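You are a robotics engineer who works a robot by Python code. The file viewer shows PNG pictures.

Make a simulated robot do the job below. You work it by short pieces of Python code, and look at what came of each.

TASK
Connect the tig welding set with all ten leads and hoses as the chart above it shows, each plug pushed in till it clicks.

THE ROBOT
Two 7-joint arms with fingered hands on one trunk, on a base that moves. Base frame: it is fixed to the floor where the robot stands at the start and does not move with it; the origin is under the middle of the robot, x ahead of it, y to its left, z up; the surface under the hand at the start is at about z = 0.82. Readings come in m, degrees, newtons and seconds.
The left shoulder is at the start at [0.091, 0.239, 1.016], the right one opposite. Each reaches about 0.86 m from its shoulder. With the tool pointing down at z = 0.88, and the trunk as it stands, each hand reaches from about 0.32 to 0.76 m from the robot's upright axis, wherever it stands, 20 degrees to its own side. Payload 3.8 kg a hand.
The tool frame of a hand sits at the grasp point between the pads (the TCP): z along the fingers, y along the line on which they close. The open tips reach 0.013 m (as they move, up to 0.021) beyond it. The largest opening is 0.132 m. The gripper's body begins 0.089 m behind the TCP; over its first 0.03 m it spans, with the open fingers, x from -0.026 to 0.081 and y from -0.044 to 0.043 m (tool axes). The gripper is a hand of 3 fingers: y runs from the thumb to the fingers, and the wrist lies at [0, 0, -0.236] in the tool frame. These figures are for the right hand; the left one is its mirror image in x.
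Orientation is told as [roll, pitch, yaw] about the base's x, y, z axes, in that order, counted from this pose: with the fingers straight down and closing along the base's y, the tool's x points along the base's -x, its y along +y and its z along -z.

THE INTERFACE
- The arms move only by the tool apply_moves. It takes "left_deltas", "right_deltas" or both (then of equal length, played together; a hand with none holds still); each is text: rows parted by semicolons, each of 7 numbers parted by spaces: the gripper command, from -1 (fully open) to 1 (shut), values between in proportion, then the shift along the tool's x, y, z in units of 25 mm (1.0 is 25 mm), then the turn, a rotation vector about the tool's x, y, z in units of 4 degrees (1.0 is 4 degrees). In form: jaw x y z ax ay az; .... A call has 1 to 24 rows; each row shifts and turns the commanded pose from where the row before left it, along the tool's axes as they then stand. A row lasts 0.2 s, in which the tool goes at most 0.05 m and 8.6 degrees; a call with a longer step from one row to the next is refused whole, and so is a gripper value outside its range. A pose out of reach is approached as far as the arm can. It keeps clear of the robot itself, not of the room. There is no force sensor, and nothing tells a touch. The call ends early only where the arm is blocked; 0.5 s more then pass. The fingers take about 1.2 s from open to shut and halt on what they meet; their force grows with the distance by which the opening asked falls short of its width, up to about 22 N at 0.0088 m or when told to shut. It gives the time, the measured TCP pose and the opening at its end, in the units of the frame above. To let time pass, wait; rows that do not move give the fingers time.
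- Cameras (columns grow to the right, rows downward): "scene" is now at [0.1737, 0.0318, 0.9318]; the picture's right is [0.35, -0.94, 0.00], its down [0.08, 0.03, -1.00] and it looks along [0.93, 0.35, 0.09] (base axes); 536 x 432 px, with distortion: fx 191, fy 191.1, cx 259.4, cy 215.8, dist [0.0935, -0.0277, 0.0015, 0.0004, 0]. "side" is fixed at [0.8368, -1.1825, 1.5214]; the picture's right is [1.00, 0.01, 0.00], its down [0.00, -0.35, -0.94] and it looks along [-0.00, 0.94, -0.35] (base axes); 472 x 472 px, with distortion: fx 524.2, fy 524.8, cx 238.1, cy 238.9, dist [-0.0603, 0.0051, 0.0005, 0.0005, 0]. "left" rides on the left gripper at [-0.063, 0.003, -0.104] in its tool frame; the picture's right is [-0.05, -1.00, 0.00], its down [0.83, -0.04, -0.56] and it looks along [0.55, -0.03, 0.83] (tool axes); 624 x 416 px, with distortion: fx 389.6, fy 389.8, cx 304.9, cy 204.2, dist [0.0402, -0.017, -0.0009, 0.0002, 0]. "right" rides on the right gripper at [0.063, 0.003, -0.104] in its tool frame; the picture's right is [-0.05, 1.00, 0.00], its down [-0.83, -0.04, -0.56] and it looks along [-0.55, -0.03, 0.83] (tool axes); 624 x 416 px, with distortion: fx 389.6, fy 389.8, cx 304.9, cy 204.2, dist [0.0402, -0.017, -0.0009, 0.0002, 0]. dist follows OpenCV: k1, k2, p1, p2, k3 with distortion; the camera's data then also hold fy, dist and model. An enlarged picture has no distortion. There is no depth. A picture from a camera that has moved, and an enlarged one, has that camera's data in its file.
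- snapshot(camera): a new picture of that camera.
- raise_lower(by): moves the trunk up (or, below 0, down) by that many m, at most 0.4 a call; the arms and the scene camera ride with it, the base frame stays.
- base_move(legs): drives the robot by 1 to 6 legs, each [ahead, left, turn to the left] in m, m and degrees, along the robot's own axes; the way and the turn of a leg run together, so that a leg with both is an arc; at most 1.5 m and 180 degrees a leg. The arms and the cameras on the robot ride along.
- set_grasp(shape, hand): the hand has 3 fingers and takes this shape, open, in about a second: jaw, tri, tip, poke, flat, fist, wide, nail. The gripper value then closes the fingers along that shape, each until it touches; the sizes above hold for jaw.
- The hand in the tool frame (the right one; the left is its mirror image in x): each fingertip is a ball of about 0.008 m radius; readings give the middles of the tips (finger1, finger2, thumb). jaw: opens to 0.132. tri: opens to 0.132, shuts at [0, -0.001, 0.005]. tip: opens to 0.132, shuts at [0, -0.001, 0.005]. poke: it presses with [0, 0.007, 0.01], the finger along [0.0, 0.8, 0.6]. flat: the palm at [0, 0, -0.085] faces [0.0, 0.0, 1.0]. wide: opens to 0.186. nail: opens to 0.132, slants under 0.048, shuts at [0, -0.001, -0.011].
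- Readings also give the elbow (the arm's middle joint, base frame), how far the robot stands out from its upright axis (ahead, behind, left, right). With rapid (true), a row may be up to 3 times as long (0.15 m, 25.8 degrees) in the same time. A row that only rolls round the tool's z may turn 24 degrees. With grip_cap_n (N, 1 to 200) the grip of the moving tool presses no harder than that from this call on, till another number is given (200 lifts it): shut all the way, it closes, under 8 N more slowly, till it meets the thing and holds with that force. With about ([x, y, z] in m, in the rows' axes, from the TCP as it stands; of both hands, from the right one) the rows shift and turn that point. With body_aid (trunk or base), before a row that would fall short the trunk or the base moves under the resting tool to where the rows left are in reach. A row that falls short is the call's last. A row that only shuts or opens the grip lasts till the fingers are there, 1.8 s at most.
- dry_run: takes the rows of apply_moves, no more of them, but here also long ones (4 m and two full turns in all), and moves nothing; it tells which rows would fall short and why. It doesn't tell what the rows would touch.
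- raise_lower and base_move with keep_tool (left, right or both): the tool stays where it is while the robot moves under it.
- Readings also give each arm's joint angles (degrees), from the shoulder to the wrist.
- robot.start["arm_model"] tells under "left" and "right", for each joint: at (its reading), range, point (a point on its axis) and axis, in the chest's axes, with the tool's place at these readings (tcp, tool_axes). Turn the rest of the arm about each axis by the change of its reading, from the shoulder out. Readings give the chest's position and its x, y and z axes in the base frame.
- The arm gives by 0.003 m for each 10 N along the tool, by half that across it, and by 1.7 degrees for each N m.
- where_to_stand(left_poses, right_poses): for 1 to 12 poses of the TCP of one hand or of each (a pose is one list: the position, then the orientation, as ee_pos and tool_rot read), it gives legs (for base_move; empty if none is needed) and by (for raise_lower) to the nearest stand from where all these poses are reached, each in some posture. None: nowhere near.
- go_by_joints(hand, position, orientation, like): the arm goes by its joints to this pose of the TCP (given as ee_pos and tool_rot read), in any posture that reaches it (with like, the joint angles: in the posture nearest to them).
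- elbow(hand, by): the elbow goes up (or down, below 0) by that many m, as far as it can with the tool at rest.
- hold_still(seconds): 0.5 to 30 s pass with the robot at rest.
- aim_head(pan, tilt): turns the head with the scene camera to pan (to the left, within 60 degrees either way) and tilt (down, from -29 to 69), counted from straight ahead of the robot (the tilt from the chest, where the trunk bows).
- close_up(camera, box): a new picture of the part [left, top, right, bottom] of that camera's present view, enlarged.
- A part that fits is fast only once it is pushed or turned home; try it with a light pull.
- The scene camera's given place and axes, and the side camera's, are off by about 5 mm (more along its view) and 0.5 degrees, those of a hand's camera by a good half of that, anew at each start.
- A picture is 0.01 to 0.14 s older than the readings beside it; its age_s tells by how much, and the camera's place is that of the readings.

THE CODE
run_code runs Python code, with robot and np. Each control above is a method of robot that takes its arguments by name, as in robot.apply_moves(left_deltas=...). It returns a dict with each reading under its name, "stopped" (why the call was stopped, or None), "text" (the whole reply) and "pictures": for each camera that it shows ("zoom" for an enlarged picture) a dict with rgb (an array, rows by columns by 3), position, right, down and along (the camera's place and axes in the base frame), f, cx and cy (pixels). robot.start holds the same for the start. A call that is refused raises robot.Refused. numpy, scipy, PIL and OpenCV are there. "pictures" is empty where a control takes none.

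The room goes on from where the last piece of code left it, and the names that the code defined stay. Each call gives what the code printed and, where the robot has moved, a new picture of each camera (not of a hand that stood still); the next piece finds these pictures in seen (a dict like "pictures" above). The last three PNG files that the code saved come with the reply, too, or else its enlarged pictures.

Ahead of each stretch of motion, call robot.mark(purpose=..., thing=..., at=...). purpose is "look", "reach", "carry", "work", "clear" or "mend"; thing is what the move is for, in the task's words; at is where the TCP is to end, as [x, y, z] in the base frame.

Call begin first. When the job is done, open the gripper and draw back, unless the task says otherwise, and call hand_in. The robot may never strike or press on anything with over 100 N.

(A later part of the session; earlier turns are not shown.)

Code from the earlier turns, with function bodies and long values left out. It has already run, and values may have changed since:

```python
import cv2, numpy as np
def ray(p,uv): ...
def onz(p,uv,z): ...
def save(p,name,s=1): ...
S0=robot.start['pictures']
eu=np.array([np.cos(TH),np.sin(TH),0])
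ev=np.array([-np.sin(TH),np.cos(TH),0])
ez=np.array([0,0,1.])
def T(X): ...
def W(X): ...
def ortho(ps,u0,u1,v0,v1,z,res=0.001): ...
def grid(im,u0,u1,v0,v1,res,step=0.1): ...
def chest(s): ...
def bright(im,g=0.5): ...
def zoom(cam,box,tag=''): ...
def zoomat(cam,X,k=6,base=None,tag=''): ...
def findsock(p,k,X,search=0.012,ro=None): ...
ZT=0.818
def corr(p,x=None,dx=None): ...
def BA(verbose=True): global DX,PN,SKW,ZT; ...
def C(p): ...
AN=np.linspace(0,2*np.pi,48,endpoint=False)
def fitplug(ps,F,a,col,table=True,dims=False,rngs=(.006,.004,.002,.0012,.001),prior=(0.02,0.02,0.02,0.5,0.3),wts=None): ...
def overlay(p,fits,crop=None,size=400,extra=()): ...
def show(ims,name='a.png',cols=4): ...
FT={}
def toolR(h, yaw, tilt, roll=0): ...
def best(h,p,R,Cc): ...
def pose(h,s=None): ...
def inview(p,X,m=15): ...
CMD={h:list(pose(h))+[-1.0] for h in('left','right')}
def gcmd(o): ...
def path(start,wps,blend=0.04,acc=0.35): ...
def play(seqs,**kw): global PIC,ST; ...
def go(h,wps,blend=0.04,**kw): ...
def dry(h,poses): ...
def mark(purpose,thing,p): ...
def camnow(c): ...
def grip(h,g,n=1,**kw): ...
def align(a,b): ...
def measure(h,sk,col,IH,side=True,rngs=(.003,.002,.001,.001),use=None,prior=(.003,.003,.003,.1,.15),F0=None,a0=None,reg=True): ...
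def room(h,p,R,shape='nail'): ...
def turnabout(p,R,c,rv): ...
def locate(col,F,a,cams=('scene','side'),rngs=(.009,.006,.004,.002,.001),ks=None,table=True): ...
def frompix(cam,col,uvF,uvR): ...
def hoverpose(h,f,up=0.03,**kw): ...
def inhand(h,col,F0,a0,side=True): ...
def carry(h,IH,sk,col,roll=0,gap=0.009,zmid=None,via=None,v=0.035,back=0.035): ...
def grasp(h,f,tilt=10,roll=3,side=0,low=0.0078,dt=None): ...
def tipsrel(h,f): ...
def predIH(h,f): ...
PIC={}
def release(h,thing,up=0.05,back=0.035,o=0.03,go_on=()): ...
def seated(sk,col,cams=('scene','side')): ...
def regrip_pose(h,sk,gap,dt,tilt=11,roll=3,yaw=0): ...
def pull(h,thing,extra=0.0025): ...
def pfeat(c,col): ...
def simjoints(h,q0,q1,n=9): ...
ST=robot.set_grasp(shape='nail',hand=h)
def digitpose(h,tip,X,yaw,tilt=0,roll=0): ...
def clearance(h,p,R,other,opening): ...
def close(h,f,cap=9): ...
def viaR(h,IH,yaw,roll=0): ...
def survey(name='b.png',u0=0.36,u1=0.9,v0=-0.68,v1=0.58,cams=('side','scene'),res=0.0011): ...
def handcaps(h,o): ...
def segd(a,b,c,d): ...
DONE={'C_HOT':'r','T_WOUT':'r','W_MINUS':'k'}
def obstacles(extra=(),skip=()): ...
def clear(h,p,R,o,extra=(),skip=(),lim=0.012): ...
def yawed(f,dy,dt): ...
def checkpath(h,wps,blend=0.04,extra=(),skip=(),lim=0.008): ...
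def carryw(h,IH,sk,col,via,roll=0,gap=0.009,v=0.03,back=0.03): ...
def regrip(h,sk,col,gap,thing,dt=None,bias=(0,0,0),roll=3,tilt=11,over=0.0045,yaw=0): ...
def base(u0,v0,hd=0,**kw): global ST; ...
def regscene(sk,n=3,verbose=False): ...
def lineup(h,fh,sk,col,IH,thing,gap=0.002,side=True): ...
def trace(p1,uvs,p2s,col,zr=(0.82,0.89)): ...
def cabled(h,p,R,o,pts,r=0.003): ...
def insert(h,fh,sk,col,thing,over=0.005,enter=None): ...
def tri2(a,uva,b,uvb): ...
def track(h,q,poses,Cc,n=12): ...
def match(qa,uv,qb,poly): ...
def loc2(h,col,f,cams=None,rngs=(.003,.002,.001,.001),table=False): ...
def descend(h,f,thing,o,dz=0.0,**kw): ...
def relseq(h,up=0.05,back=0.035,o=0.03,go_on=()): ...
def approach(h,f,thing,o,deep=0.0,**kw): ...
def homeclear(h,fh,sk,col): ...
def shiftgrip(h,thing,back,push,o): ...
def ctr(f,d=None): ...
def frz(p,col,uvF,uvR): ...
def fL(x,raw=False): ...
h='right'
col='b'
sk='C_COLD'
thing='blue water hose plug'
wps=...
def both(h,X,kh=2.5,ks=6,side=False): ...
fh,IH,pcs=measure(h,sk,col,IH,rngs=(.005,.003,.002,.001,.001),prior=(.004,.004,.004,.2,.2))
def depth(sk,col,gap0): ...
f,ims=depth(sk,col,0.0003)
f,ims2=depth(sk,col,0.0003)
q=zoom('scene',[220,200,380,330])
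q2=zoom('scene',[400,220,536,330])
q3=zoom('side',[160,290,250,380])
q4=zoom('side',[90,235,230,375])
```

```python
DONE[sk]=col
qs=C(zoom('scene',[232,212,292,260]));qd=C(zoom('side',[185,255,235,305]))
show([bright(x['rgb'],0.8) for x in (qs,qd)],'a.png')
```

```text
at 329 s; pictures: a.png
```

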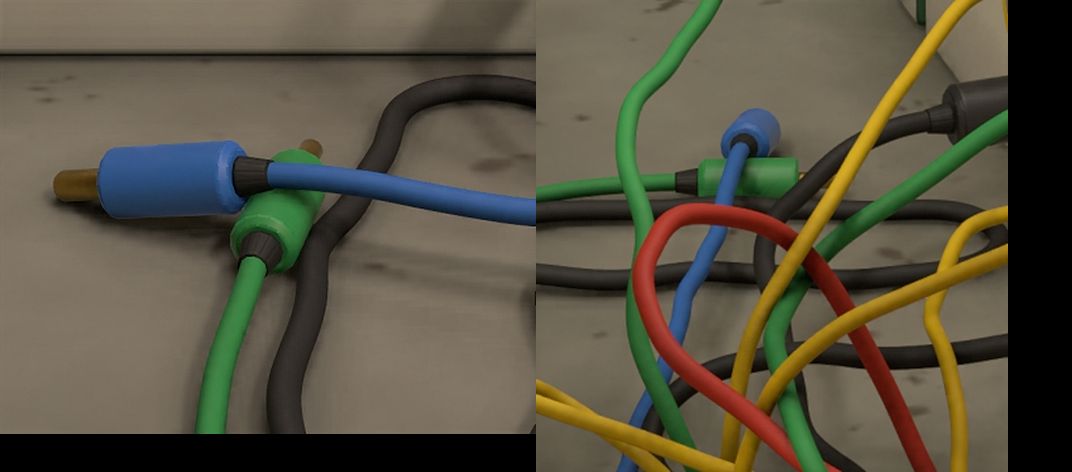

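```python
Rp,e=tri2(qs,(232,177),qd,(746-536,138));print(T(Rp),e)
Tp=onz(qs,(60,186),ZT+0.005);a=(Tp-Rp)/np.linalg.norm(Tp-Rp);print(T(Tp))
Bb=fitplug([qs,qd],Rp+a*0.034,a,'b',table=False,rngs=(.004,.003,.002,.001,.001),prior=(.004,.004,.004,.2,.15))
F,a=frz(qd,'g',(797-536,178),(700-536,178));Gx=fitplug([qs,qd],F,a,'g',rngs=(.004,.003,.002,.001,.001))
for f_ in(Bb,Gx): print(T(f_['F']),np.degrees(f_['x'][3:5]),f_['n'])
FT['Bb']=Bb;FT['G1x']=Gx
show([overlay(x,[Bb,Gx],size=500,crop=0.05) for x in (qs,qd)])
p,R=grasp('right',Bb,tilt=9,roll=3,dt=0.0205);print(T(p),clear('right',p,R,0.026,extra=[('G1x',Gx)],lim=0.03),best('right',p,R,chest(ST)))
```

```text
[0.8021 0.136  0.8368] 0.0027384764596838883
[0.8165 0.1773 0.8245]
[0.813  0.1647 0.8274] [ 69.9816 -14.3577] [81, 33]
[0.8166 0.1198 0.8275] [-15.3776   0.3622] [42, 24]
[0.805  0.1453 0.8203] {'G1x': (0.0, 'f_dist'), 'G1x_pin': (9.7, 't_dist'), 'panel': (21.7, 't_prox')} (34, 46, 15)
at 329 s; pictures: a.png
```

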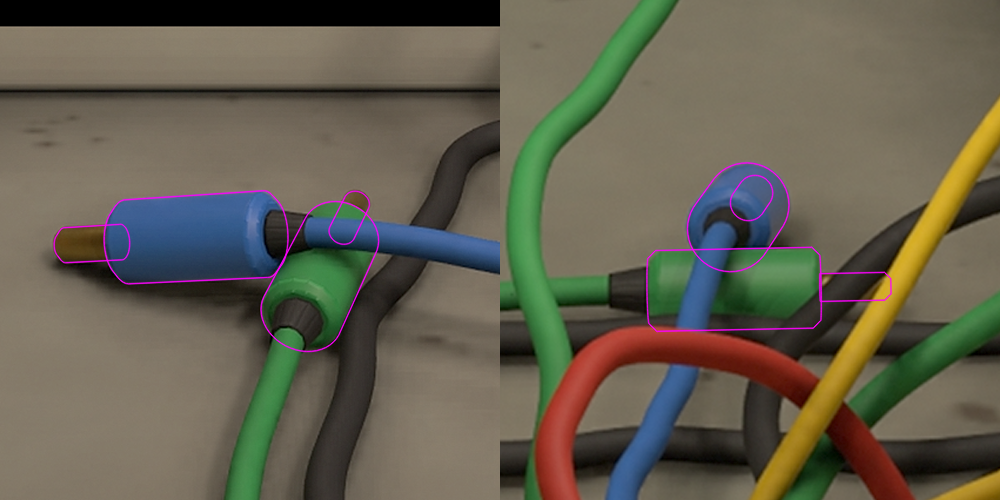

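```python
def lowest(h,p,R,o): return min((round(float(min((p+R@a)[2],(p+R@b)[2])-r-ZT)*1000,1),n) for a,b,r,n in handcaps(h,o))
gcab=[[0.775,0.131,0.8265],[0.72,0.145,0.8235]]
for tl in (6,9):
  for rl in (3,7,11):
    for dt in (0.019,0.0205):
        p,R=grasp('right',Bb,tilt=tl,roll=rl,dt=dt);print(tl,rl,dt,clear('right',p,R,0.025,extra=[('G1x',Gx)],lim=0.01),cabled('right',p,R,0.025,gcab,0.0035),lowest('right',p,R,0.025))
p,R=grasp('right',Bb,tilt=8,roll=7,dt=0.0195);g=gcmd(0.025)
seq=relseq('right',up=0.045,back=0.04,o=0.027,go_on=[(W([0.745,-0.33,1.04]),toolR('right',5,10,25),g,0.045),(W([0.73,0.0,1.03]),toolR('right',45,5,0),g,0.045),(p+W([-0.015,0,0.085]),R,g,0.04),(p+ez*0.04,R,g,0.02)])
w={}
for p_,R_,g_ in seq:
    for k,v in clear('right',p_,R_,0.027,lim=0.02).items(): w[k]=min(w.get(k,(99,)),v)
print(w,len(seq));dry('right',[s_[:2] for s_ in seq[3::2]])
```

```text
6 3 0.019 {'G1x': (0.9, 'f_dist')} (4.3, 'f_dist') (2.2, 'f_dist')
6 3 0.0205 {'G1x': (-0.0, 'f_dist'), 'G1x_pin': (9.8, 't_dist')} (3.3, 'f_dist') (2.5, 'f_dist')
6 7 0.019 {'G1x': (1.4, 'f_dist')} (5.1, 'f_dist') (0.7, 't_mid')
6 7 0.0205 {'G1x': (0.5, 'f_dist'), 'G1x_pin': (9.4, 't_dist')} (4.1, 'f_dist') (1.1, 't_mid')
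6 11 0.019 {'G1x': (1.9, 'f_dist'), 'panel': (1.0, 'wrist')} (5.9, 'f_dist') (-2.3, 't_mid')
6 11 0.0205 {'G1x': (1.1, 'f_dist'), 'G1x_pin': (9.3, 't_dist'), 'panel': (1.5, 'wrist')} (5.0, 'f_dist') (-2.0, 't_mid')
9 3 0.019 {'G1x': (0.7, 'f_dist')} (4.0, 'f_dist') (2.8, 'f_dist')
9 3 0.0205 {'G1x': (-0.3, 'f_dist'), 'G1x_pin': (9.7, 't_dist')} (2.9, 'f_dist') (3.2, 'f_dist')
9 7 0.019 {'G1x': (1.1, 'f_dist')} (4.7, 'f_dist') (0.7, 't_mid')
9 7 0.0205 {'G1x': (0.2, 'f_dist'), 'G1x_pin': (9.3, 't_dist')} (3.7, 'f_dist') (1.1, 't_mid')
9 11 0.019 {'G1x': (1.6, 'f_dist'), 'panel': (4.8, 'wrist')} (5.5, 'f_dist') (-2.3, 't_mid')
9 11 0.0205 {'G1x': (0.8, 'f_dist'), 'G1x_pin': (9.2, 't_dist'), 'panel': (5.3, 'wrist')} (4.6, 'f_dist') (-1.9, 't_mid')
{'C_COLD': (4.8, 't_dist'), 'C_COLD_cable': (6.9, 'f_dist'), 'panel': (4.7, 'f_dist')} 25
every row is in reach
right fingertips at the last pose, as now bent (base frame): [[0.711, 0.364, 0.886], [0.712, 0.388, 0.883], [0.739, 0.375, 0.883]]
at 329 s; pictures: scene, side
```

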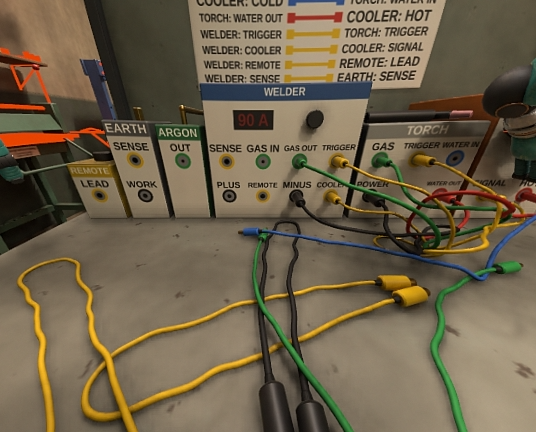

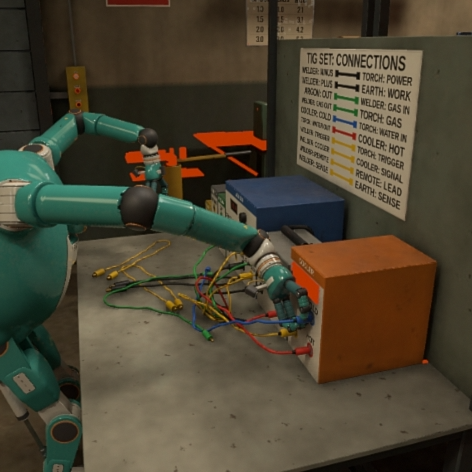

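```python
p,R=grasp('right',Bb,tilt=9,roll=3,dt=0.0195)
seq=relseq('right',up=0.045,back=0.04,o=0.027,go_on=[(W([0.745,-0.33,1.04]),toolR('right',5,10,25),g,0.045),(W([0.73,0.0,1.03]),toolR('right',45,5,0),g,0.045),(p+W([-0.015,0,0.085]),R,g,0.04),(p+ez*0.04,R,g,0.02)])
mark('clear',thing+' in COOLER COLD',seq[6][0]);play({h:seq[:7]})
mark('reach','blue water hose, second plug',p);play({h:seq[7:]});PIC.clear()
sk='T_WIN'
f=loc2(h,col,Bb,cams=('right','scene','side'),rngs=(.005,.003,.002,.001))
```

```text
right at [ 0.794  -0.3888  0.9987] err mm [-0.3  0.2 -2.3] deg [ 0.  -0.2  0. ] open 0.0262 q [109.0, 80.5, -105.3, 95.4, 61.1, -87.2, -57.8] chest z 1.1578 t 331.0
right at [0.8054 0.1454 0.8578] err mm [ 0.1 -0.8 -2.2] deg [ 0.1 -0.2 -0.2] open 0.0258 q [104.4, 17.0, -92.0, 49.0, 103.2, -81.6, -108.4] chest z 1.1602 t 335.1
b face [0.8125 0.1641 0.8279] yaw 69.1 pitch -14.6 [63, 72, 17]
at 335 s; pictures: scene, right, side, a.png
```

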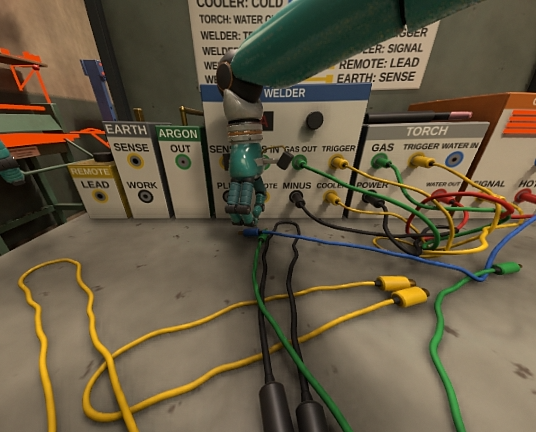

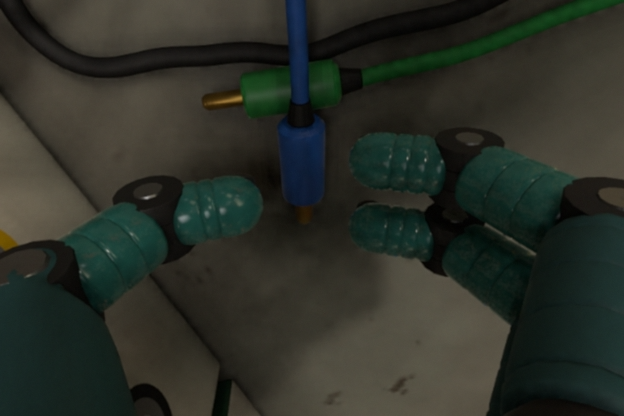

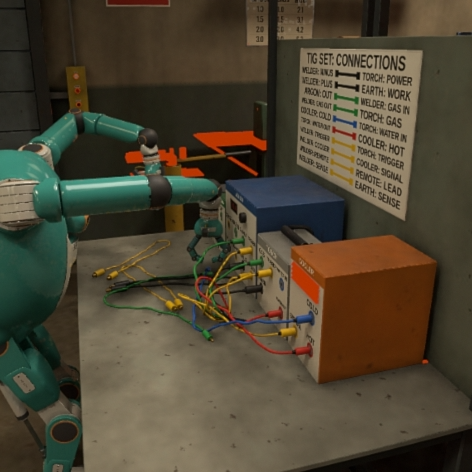

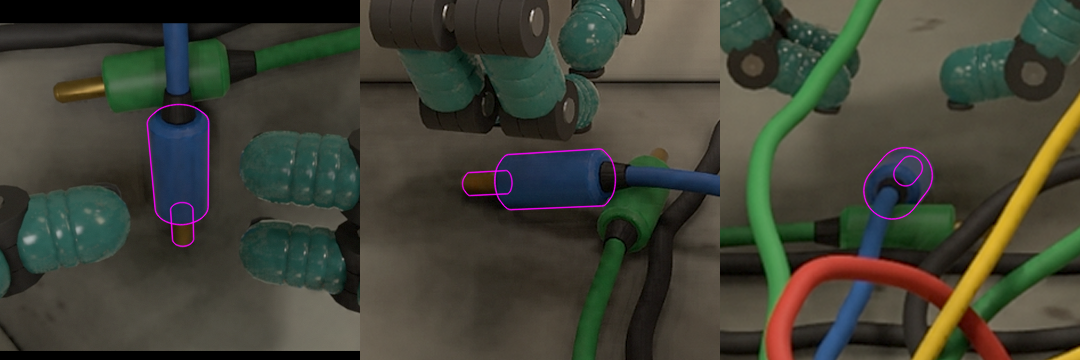

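```python
descend(h,f,thing,0.025,dz=-0.0005,tilt=9,roll=3,dt=0.0195)
grip(h,1.0,n=2,grip_cap_n=12);tipsrel(h,f);PIC.clear()
fh,IH=inhand(h,col,f['F'],f['a'],side=False)
```

```text
right at [0.8039 0.146  0.8203] err mm [-0.6 -0.3 -1.2] deg [-0.1  0.1 -0. ] open 0.0258 q [100.7, 13.7, -92.4, 44.2, 101.3, -79.8, -109.5] chest z 1.1602 t 336.3
 tips (back, left, up) mm [[31.2, 20.7, -1.9], [7.2, 21.1, 1.3], [19.7, -20.4, -1.9]]
right at [0.804  0.1458 0.8205] err mm [-0.4 -0.5 -1. ] deg [ 0.1  0.  -0.1] open 0.0131 q [100.7, 13.8, -92.4, 44.3, 101.3, -79.8, -109.5] chest z 1.1602 t 337.6
 tips (back, left, up) mm [[31.4, 13.8, -2.2], [8.2, 13.3, 2.5], [19.6, -15.3, -0.6]]
in tool [-0.0198 -0.0024 -0.0106] [-0.9901 -0.033   0.1367] [ 67.8 -13.4] [56, 15]
 tips (back, left, up) mm [[32.1, 14.6, -2.9], [8.7, 14.6, 1.3], [19.6, -14.2, -1.4]]
at 338 s; pictures: scene, right, side, a.png
```

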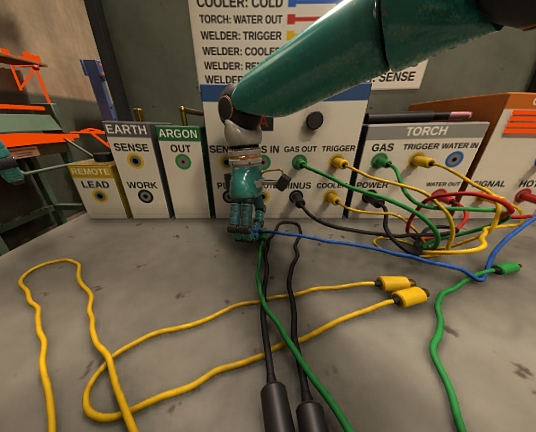

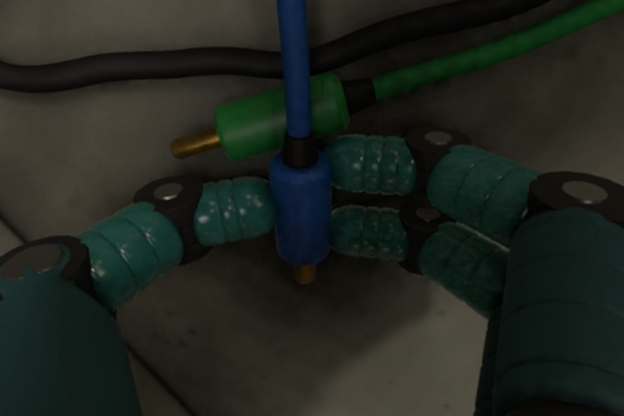

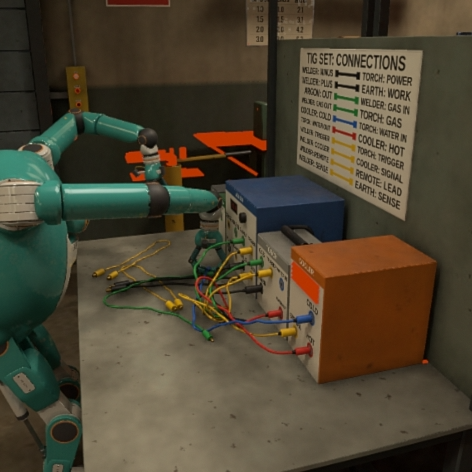

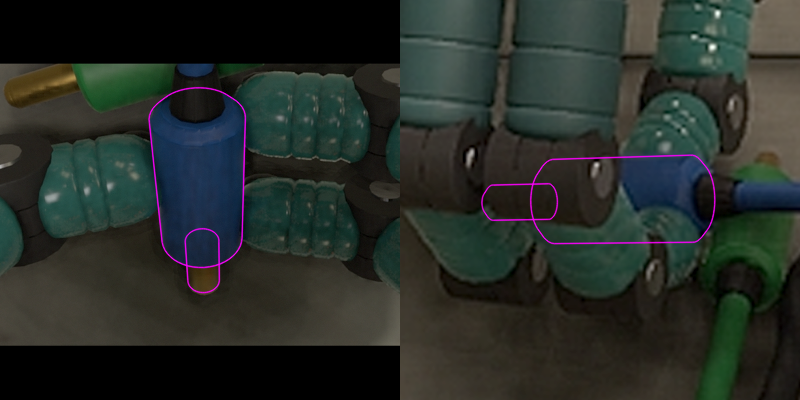

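```python
IH=(np.array([-0.0198,-0.002,-0.0098]),np.array([-0.989,-0.02,0.145]));IH=(IH[0],IH[1]/np.linalg.norm(IH[1]))
pc,Rc=CMD[h][:2]
wps=[(pc+W([-0.008,0.008,0.05]),toolR(h,70,3,-2),1.0,0.02),(W([0.68,0.12,0.95]),toolR(h,75,18,0),1.0,0.04),(W([0.635,-0.1,1.05]),toolR(h,55,25,0),1.0,0.04),(W([0.67,-0.33,1.05]),toolR(h,15,22,0),1.0,0.04),(W([0.775,-0.295,0.99]),toolR(h,5,14,0),1.0,0.035)]+carryw(h,IH,sk,col,via=[],roll=0,gap=0.009,v=0.025,back=0.025)
checkpath(h,wps);dry(h,wps)
tr=track(h,ST['right_joint angles'],[pose(h)]+[w[:2] for w in wps],chest(ST))
for x in tr: print(x)
```

```text
path clearance {}
every row is in reach
right fingertips at the last pose, as now bent (base frame): [[0.879, -0.004, 0.955], [0.902, 0.003, 0.959], [0.899, -0.028, 0.959]]
(array([ 101.,   25.,  -84.,   64.,   96.,  -77., -101.]), np.float64(0.0), array([ 0.62, -0.1 ,  1.16]))
(array([ 99.,  52., -76., 114.,  91., -68., -82.]), np.float64(0.0), array([ 0.59, -0.24,  1.2 ]))
(array([ 56.,  95., -21., 131., 107., -74., -89.]), np.float64(0.2), array([ 0.39, -0.41,  1.21]))
(array([-14.,  98.,  41., 108., 101., -78., -85.]), np.float64(0.0), array([ 0.3 , -0.42,  1.21]))
(array([-44., 135.,  43.,  85., 121., -56., -81.]), np.float64(0.0), array([ 0.43, -0.34,  1.31]))
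(array([-66., 147.,  61.,  63., 122., -63., -81.]), np.float64(10.5), array([ 0.5 , -0.3 ,  1.26]))
(array([-66., 147.,  61.,  54., 125., -65., -86.]), np.float64(60.8), array([ 0.5 , -0.3 ,  1.26]))
at 338 s; pictures: scene, side
```

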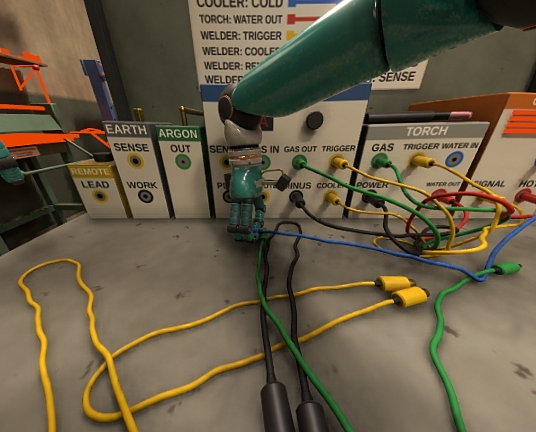

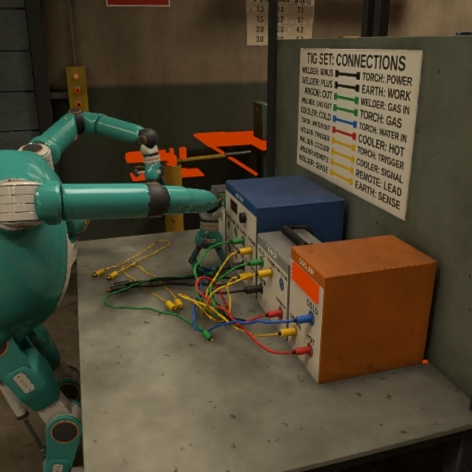

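```python
wps=[(pc+W([-0.008,0.008,0.05]),toolR(h,70,3,-2),1.0,0.02),(W([0.68,0.12,0.95]),toolR(h,72,15,0),1.0,0.04),(W([0.655,-0.08,1.035]),toolR(h,50,16,0),1.0,0.04),(W([0.695,-0.315,1.035]),toolR(h,12,14,0),1.0,0.04),(W([0.785,-0.29,0.985]),toolR(h,4,11,0),1.0,0.035)]+carryw(h,IH,sk,col,via=[],roll=0,gap=0.009,v=0.025,back=0.025)
dry(h,wps)
mark('carry',thing+' to TORCH WATER IN',wps[-1][0])
go(h,wps,blend=0.06);PIC.clear()
fh,IH,pcs=measure(h,sk,col,IH,rngs=(.005,.003,.002,.001,.001),prior=(.004,.004,.004,.15,.25));tipsrel(h,fh);homeclear(h,fh,sk,col)
```

```text
every row is in reach
right fingertips at the last pose, as now bent (base frame): [[0.879, -0.004, 0.955], [0.902, 0.003, 0.959], [0.899, -0.028, 0.959]]
right at [ 0.8535 -0.2737  0.9461] err mm [ 0.   0.3 -1.1] deg [-0.   0.   0.1] open 0.0111 q [101.4, 72.8, -92.7, 69.4, 104.2, -71.8, -74.9] chest z 1.1566 t 343.6
 right shift [ 0.2 -0.7  0.3] n124 r[16.32 11.52]; side shift [-0.1  0.  -0. ] n144 r[15.99 11.65];
tip-socket [-10.2   0.3  -2.4] face [-24.5   0.2  -1.9] yaw,pitch [ 0.2 -2.3] [42, 31, 31] sd [0.2 0.2 0.2] [0.6 0.4]
in tool [-0.0185 -0.0021 -0.0092] [-0.9826 -0.0189  0.1845] was [-0.0198 -0.002  -0.0098] [-0.9892 -0.02    0.145 ]
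 tips (back, left, up) mm [[30.7, 14.0, -3.8], [7.6, 14.4, -0.5], [18.7, -14.6, -0.2]]
{'panel': (-1.1, 'f_dist'), 'T_TRIG': (18.6, 'f_mid')}
at 344 s; pictures: scene, right, side, a.png
```

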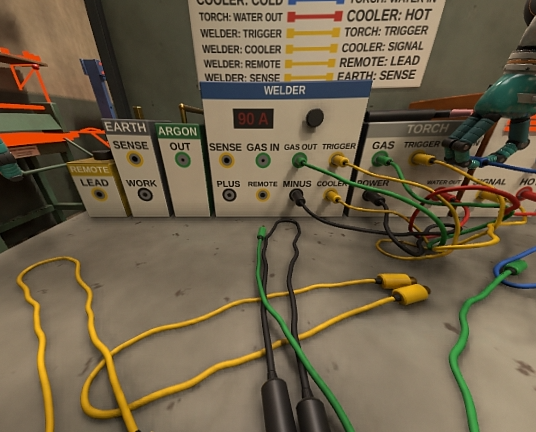

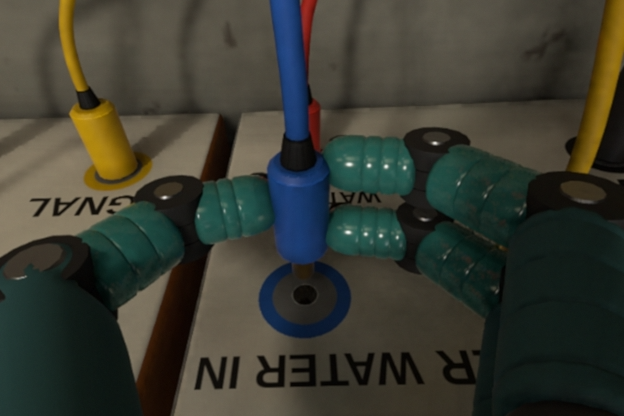

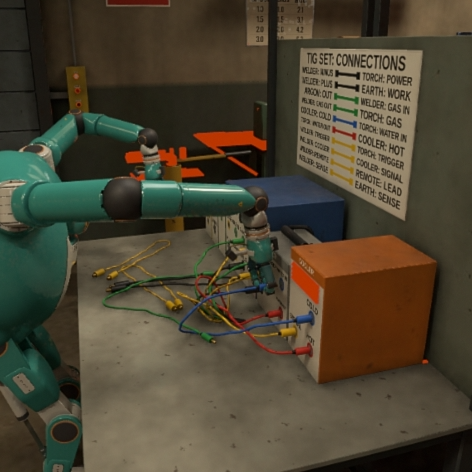

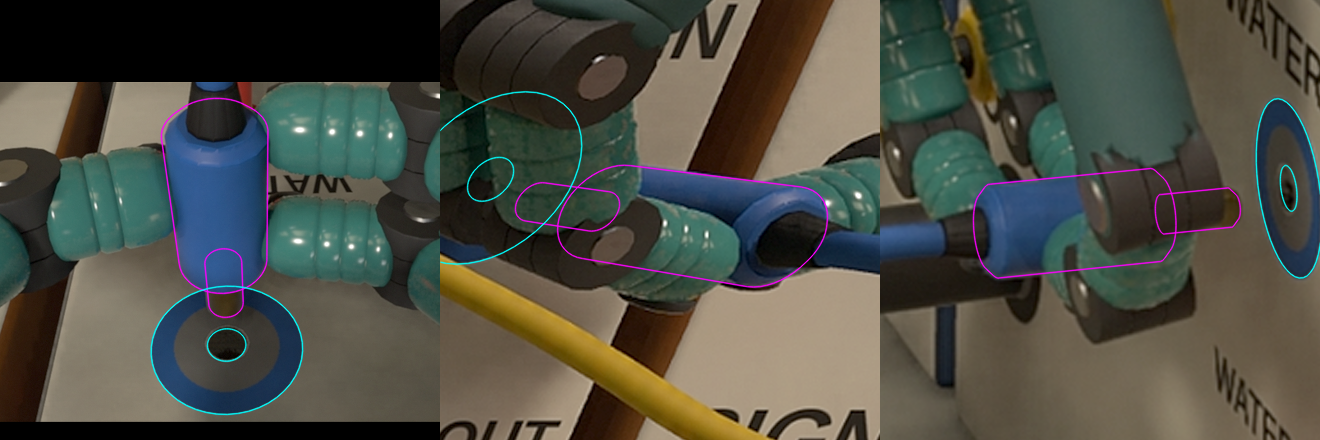

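```python
ok=insert(h,fh,sk,col,thing+' in TORCH WATER IN',over=0.005)
f,ims=depth(sk,col,0.001);show(ims)
```

```text
right at [ 0.8678 -0.2739  0.9468] err mm [-1.3  0.3 -1.6] deg [ 0. -0. -0.] open 0.011 q [100.9, 71.9, -91.9, 67.6, 103.4, -69.9, -75.3] chest z 1.1566 t 345.1
right at [ 0.8793 -0.2739  0.9469] err mm [-4.1  0.3 -1.5] deg [-0.1  0.2  0.1] open 0.0105 q [100.5, 69.1, -91.4, 62.7, 103.8, -70.8, -77.4] chest z 1.157 t 346.5
T_WIN face [ 0.1 -0.  -0. ] [0.7 0.7] [16, 33, 41]
 tips (back, left, up) mm [[29.7, 14.4, -3.8], [6.6, 14.5, -0.8], [17.9, -12.6, -0.0]]
at 347 s; pictures: scene, right, side, a.png
```

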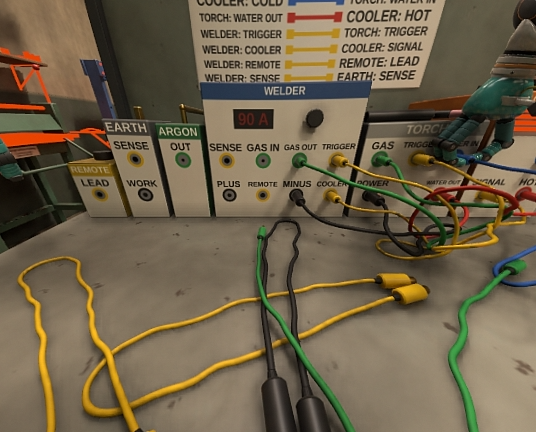

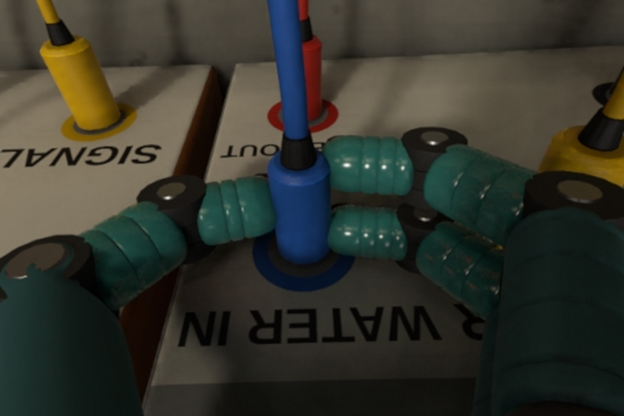

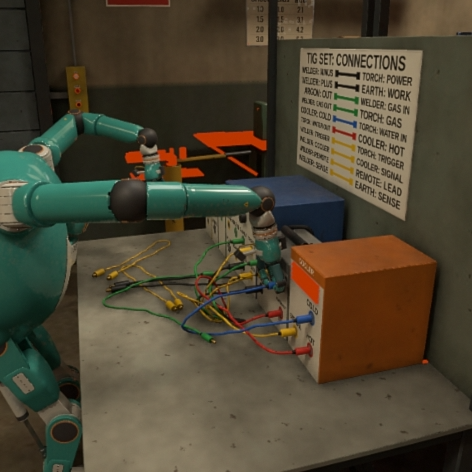

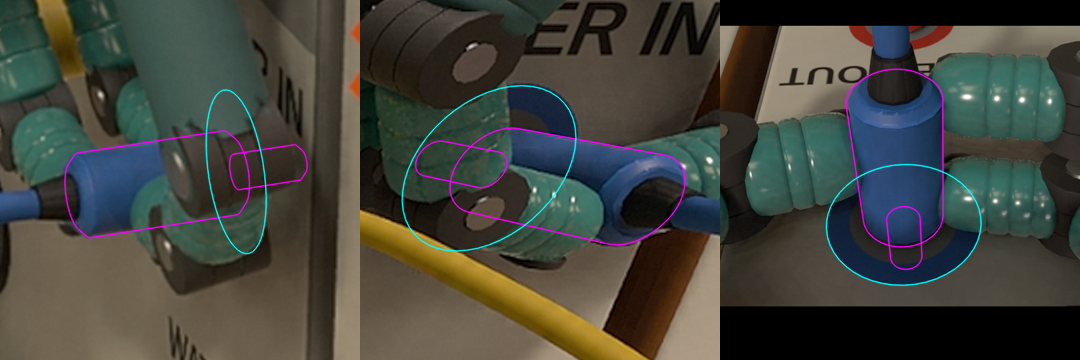

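```python
pull(h,thing+' in TORCH WATER IN')
f,ims=depth(sk,col,0.0003);show(ims)
DONE[sk]=col
mark('look','the four remaining leads',pose(h)[0])
ST=robot.aim_head(pan=0,tilt=48);PIC.clear()
def surveyL(u0=0.39,u1=0.9,v0=-0.42,v1=0.57,res=0.0008,name='b.png',side=True):
    regscene('W_PLUS')
    ps=[C(camnow('scene'))]+[C(zoom('scene',[x,y,x+150,y+120])) for y in (100,205,310) for x in (0,128,256,386)]
    sets=[ps]
    if side: sets.append([corr(zoom('side',[x,y,x+85,y+85])) for y in (222,295) for x in (80,155)])
    save(np.vstack([grid(bright(ortho(p_,u0,u1,v0,v1,ZT+0.006,res),0.75),u0,u1,v0,v1,res) for p_ in sets]),name)
surveyL()
```

```text
right at [ 0.8776 -0.273   0.946 ] err mm [ 1.8  1.2 -2.4] deg [ 0.  -0.1  0.1] open 0.0105 q [100.5, 70.1, -91.2, 64.3, 103.4, -70.4, -76.7] chest z 1.157 t 347.3
T_WIN face [ 0.2  0.  -0. ] [-0.   0.2] [16, 30, 43]
 tips (back, left, up) mm [[31.7, 14.9, -5.0], [8.6, 15.4, -1.7], [19.6, -12.0, -1.1]]
at 349 s; pictures: scene, side, a.png, b.png
```

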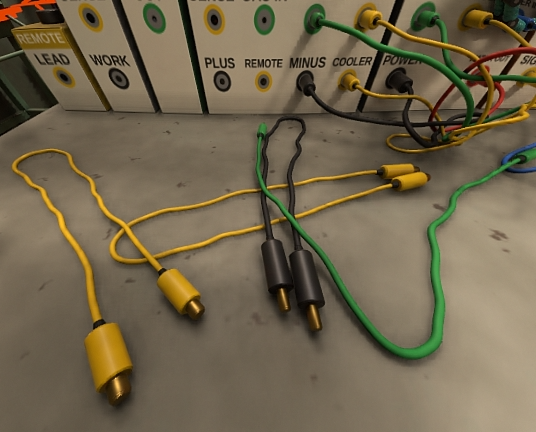

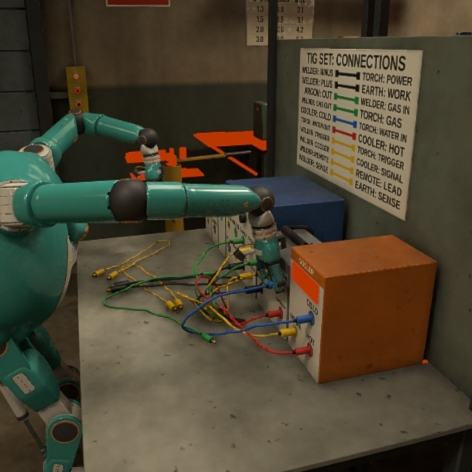

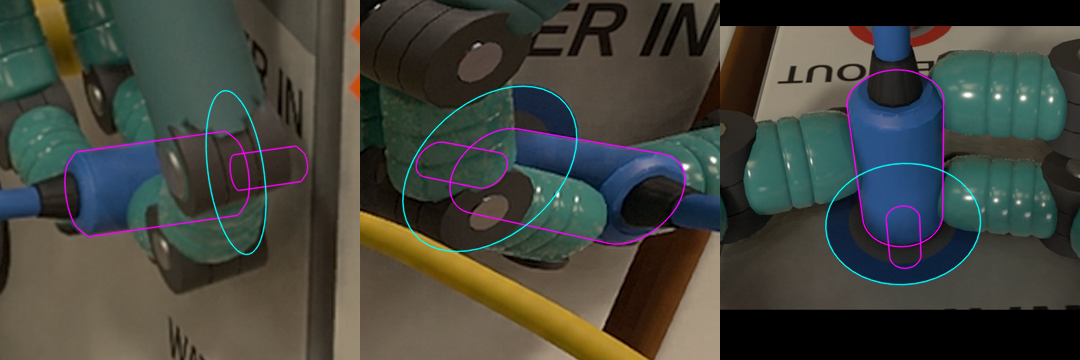

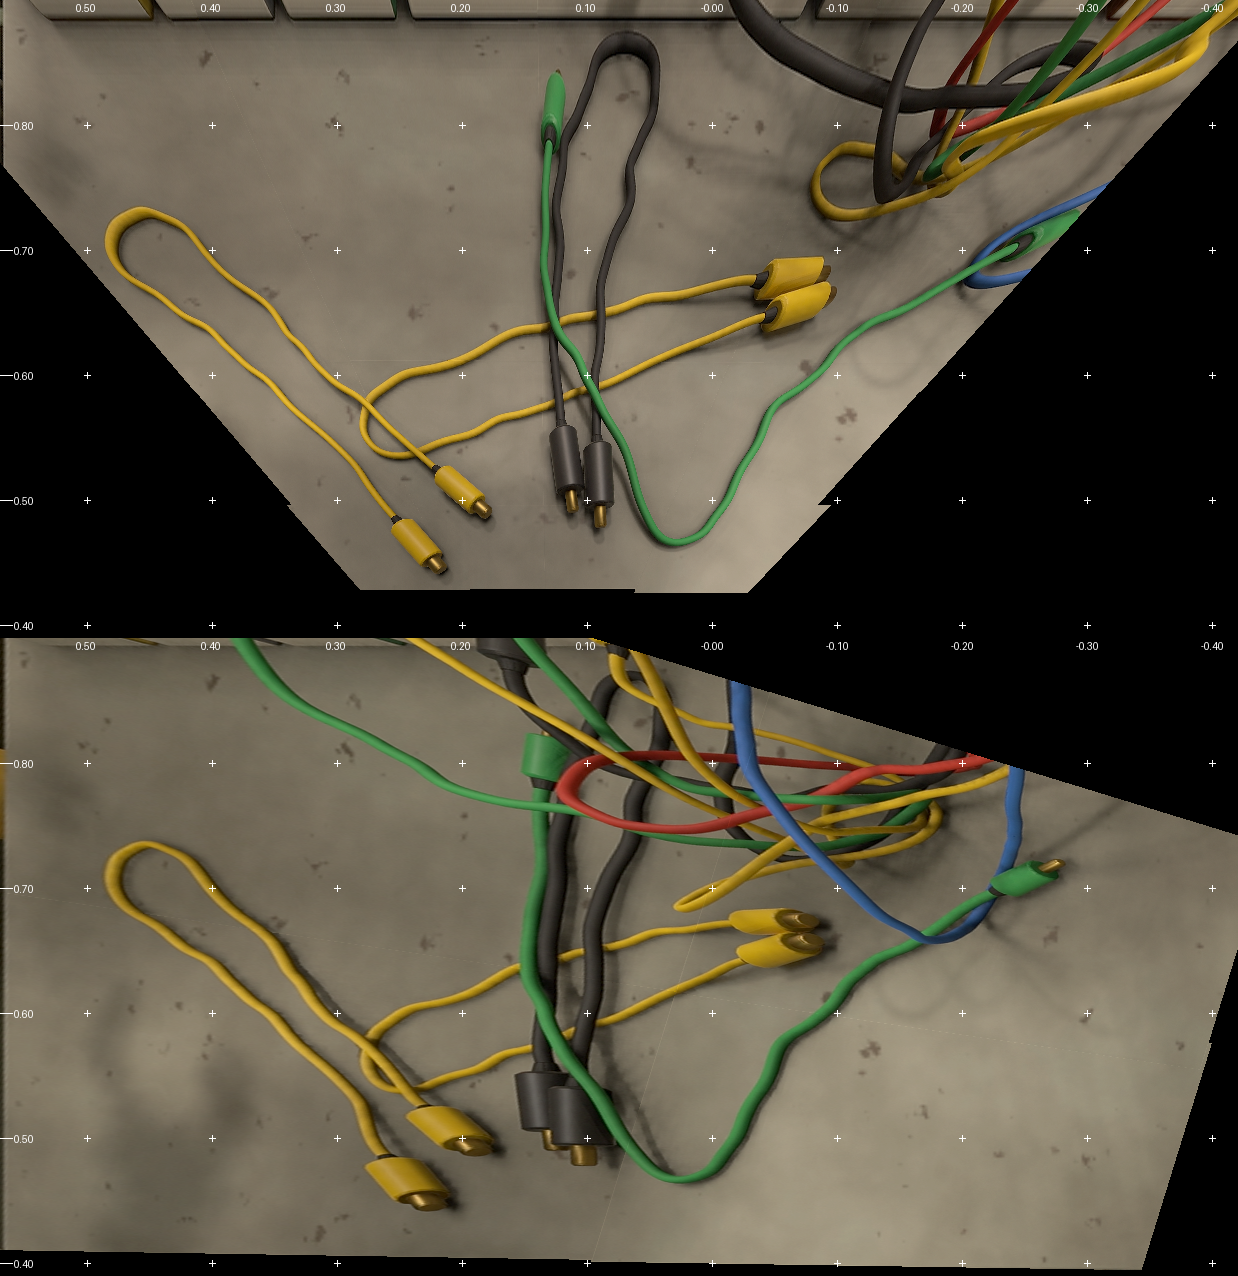

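```python
q=C(zoom('side',[170,295,240,365]));q2=C(zoom('scene',[460,115,536,176]));q3=C(zoom('scene',[225,105,315,178]));q4=C(zoom('scene',[365,145,445,210]))
show([bright(x['rgb'],0.8) for x in (q,q2,q3,q4)],'a.png',cols=2)
```

```text
at 349 s; pictures: a.png
```

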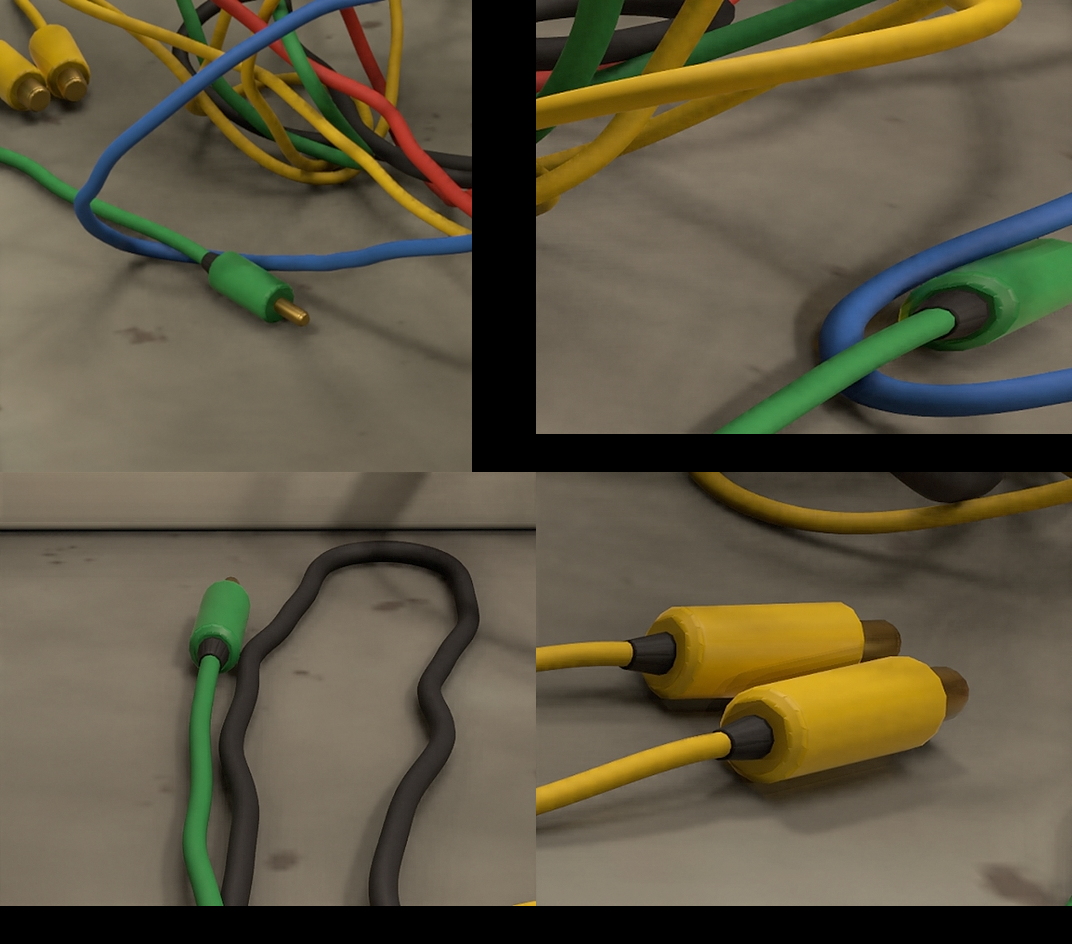

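```python
ims=[]
for n,c_,uF,uR in (('YBb','y',(850-536,636-472),(668-536,652-472)),('YBa','y',(932-536,700-472),(760-536,738-472))):
    F,a=frz(q4,c_,uF,uR);FT[n],im=locate(c_,F,a,cams=('scene','side'),rngs=(.005,.003,.002,.001));ims+=im
F,a=frz(q3,'g',(227,595-472),(214,646-472));FT['G1x'],im=locate('g',F,a,cams=('scene','side'),rngs=(.005,.003,.002,.001));ims+=im
F,a=frz(q,'g',(277,303),(220,268));FT['G1y'],im=locate('g',F,a,cams=('scene','side'),rngs=(.005,.003,.002,.001),table=False);ims+=im
show(ims)
q5=C(zoom('scene',[400,100,536,260]));q6=C(zoom('side',[140,280,220,360]))
show([bright(x['rgb'],0.8) for x in (q5,q6)],'b.png')
```

```text
y face [ 0.6728 -0.0734  0.8291] yaw -88.3 pitch 0.6 [64, 43]
y face [ 0.6547 -0.0778  0.8291] yaw -73.4 pitch -0.1 [57, 44]
g face [0.8198 0.1258 0.8274] yaw -6.8 pitch -0.1 [44, 34]
g face [ 0.7146 -0.2685  0.8274] yaw -62.7 pitch -2.8 [42, 63]
at 349 s; pictures: a.png, b.png
```

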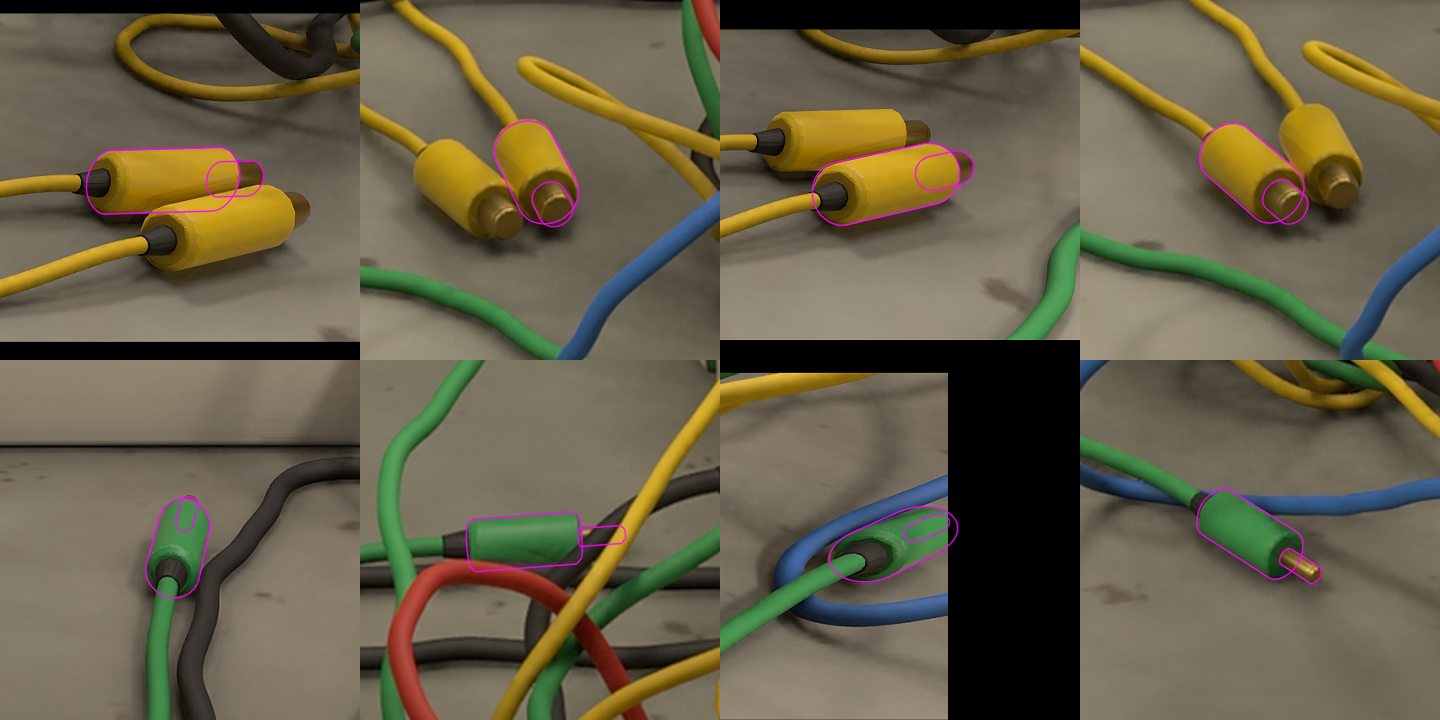

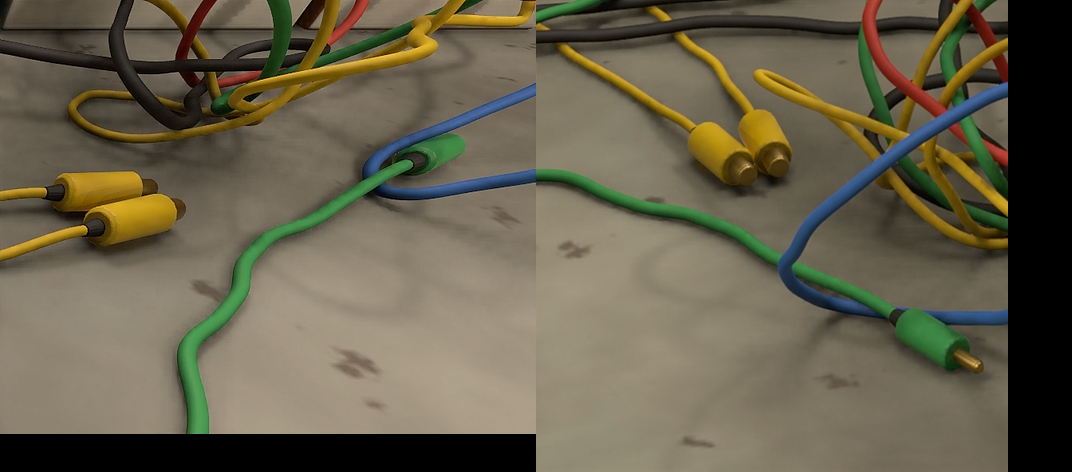

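```python
gS=np.array([(540,175),(575,179),(620,200),(660,209),(700,218),(740,235),(770,255),(830,282),(890,314)])-[536,0]
GP=[]
for uv in [(410,163),(380,178),(350,197),(320,217),(285,230),(255,250),(240,275),(232,302),(205,330),(188,358),(195,400)]:
    X,e=match(q5,uv,q6,gS);GP.append(X);print('g',T(X).round(4),round(e*1000,1))
X,e=tri2(q5,(238,100),q6,(758-536,75));print('YD tip',T(X),e)
for uv in [(370,180),(385,192),(410,194),(460,186),(530,174)]:
    X,e=match(q5,uv,q6,np.array([(870,310),(830,302),(795,285),(785,262),(805,220),(850,185),(920,135)])-[536,0]);print('b near',T(X).round(3),round(e*1000,1))
for uv in [(375,160),(420,135),(480,112),(530,92)]:
    X,e=match(q5,uv,q6,np.array([(830,302),(870,310),(950,316),(1008,317)])-[536,0]);print('b far',T(X).round(3),round(e*1000,1))
```

```text
g [ 0.6943 -0.2312  0.8301] 1.2
g [ 0.6862 -0.2115  0.827 ] 0.0
g [ 0.6703 -0.1839  0.8267] 0.2
g [ 0.656  -0.1594  0.8254] 0.2
g [ 0.6477 -0.1377  0.8241] 0.0
g [ 0.6341 -0.1149  0.8234] 0.0
g [ 0.6181 -0.0983  0.8228] 0.0
g [ 0.6015 -0.0843  0.823 ] 0.1
g [ 0.5859 -0.0633  0.8233] 0.1
g [ 0.5722 -0.049   0.8227] 0.2
g [ 0.5607 -0.0448  0.8201] 10.5
YD tip [ 0.6654 -0.0865  0.8805] 0.00029435941548776865
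b near [ 0.664 -0.176  0.841] 0.4
b near [ 0.659 -0.182  0.838] 0.1
b near [ 0.656 -0.191  0.839] 0.1
b near [ 0.655 -0.208  0.844] 0.0
b near [ 0.655 -0.233  0.85 ] 0.0
b far [ 0.706 -0.226  0.825] 0.2
b far [ 0.715 -0.249  0.835] 0.0
b far [ 0.717 -0.272  0.847] 0.2
b far [ 0.719 -0.289  0.857] 0.2
at 349 s; pictures: none, as the robot has not moved
```

```python
KP=[T(onz(q3,(x,y-472),ZT+0.004)).round(4) for x,y in [(236,740),(246,680),(262,642),(296,608),(318,568),(345,552),(390,550)]];print(KP)
tipR=[-0.012,0.059,0.005]   # rear finger of the left hand, opening 0.1
g=gcmd(0.1)
S_=[digitpose('left',tipR,X,-5,14,-12) for X in ([0.838,0.1125,ZT+0.0122],[0.815,0.085,ZT+0.0122],[0.772,0.060,ZT+0.0122])]
for p_,R_ in S_: print(T(p_),[T(p_+R_@np.array(t)).round(3) for t in([0.012,0.059,0.005],[0,-0.059,0.004],[0,0,-0.236])],best('left',p_,R_,chest(ST)))
sr=relseq('right',up=0.055,back=0.03,o=0.029,go_on=[(W([0.76,-0.25,1.03]),toolR('right',-15,8,0),gcmd(0.06),0.04),(W([0.66,-0.16,1.0]),toolR('right',-65,0,-5),gcmd(0.1),0.04)])
w={}
for p_,R_,g_ in sr[:8]:
    for k,v in clear('right',p_,R_,0.029,lim=0.02).items(): w[k]=min(w.get(k,(99,)),v)
print(w)
sl=path(CMD['left'],[(W([0.79,0.24,0.95]),S_[0][1],g,0.04),(S_[0][0]+ez*0.035,S_[0][1],g,0.02)],0.05)
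mark('clear',thing+' in TORCH WATER IN',sr[-1][0])
play({'right':sr,'left':sl});PIC.clear()
Gx,ims=locate('g',FT['G1x']['F'],FT['G1x']['a'],cams=('scene','left'),rngs=(.003,.002,.001));show(ims)
pp,RR=pose('left');print([T(pp+RR@np.array(t)) for t in ST['left_fingertips']])
```

```text
[array([0.7413, 0.1238, 0.8235]), array([0.7761, 0.1202, 0.8235]), array([0.8009, 0.1145, 0.8235]), array([0.8251, 0.1024, 0.8235]), array([0.8564, 0.0931, 0.8235]), array([0.87  , 0.0825, 0.8235]), array([0.8716, 0.0662, 0.8235])]
[0.8533 0.1675 0.8516] [array([0.861, 0.109, 0.837]), array([0.859, 0.226, 0.86 ]), array([0.792, 0.125, 1.076])] (32, 65, 24)
[0.8303 0.14   0.8516] [array([0.838, 0.082, 0.837]), array([0.836, 0.198, 0.86 ]), array([0.769, 0.098, 1.076])] (40, 68, 22)
[0.7873 0.115  0.8516] [array([0.795, 0.057, 0.837]), array([0.793, 0.173, 0.86 ]), array([0.726, 0.073, 1.076])] (43, 76, 21)
{'T_TRIG': (12.0, 'f_mid'), 'T_TRIG_cable': (17.9, 'f_mid'), 'T_WIN': (5.1, 't_dist'), 'T_WIN_cable': (9.7, 't_dist'), 'panel': (-0.4, 'f_dist')}
right at [ 0.6602 -0.1594  0.9988] err mm [ 0.2  0.6 -1.2] deg [-0.2 -0.2 -0.1] open 0.0984 q [111.8, 92.7, -92.2, 122.6, 102.8, -76.2, 26.2] chest z 1.1591 t 352.1
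left at [0.8531 0.1674 0.8871] err mm [-0.2 -0.1  0.5] deg [ 0.  -0.  -0.1] open 0.0955 q [106.4, 26.0, -92.8, 66.7, 82.7, -76.8, -30.9] chest z 1.1591 t 352.1
g face [0.8202 0.1256 0.8274] yaw -6.9 pitch -0.2 [40]
[array([0.8373, 0.1139, 0.8668]), array([0.8613, 0.1098, 0.8732]), array([0.8592, 0.2254, 0.8962])]
at 352 s; pictures: scene, right, left, side, a.png
```

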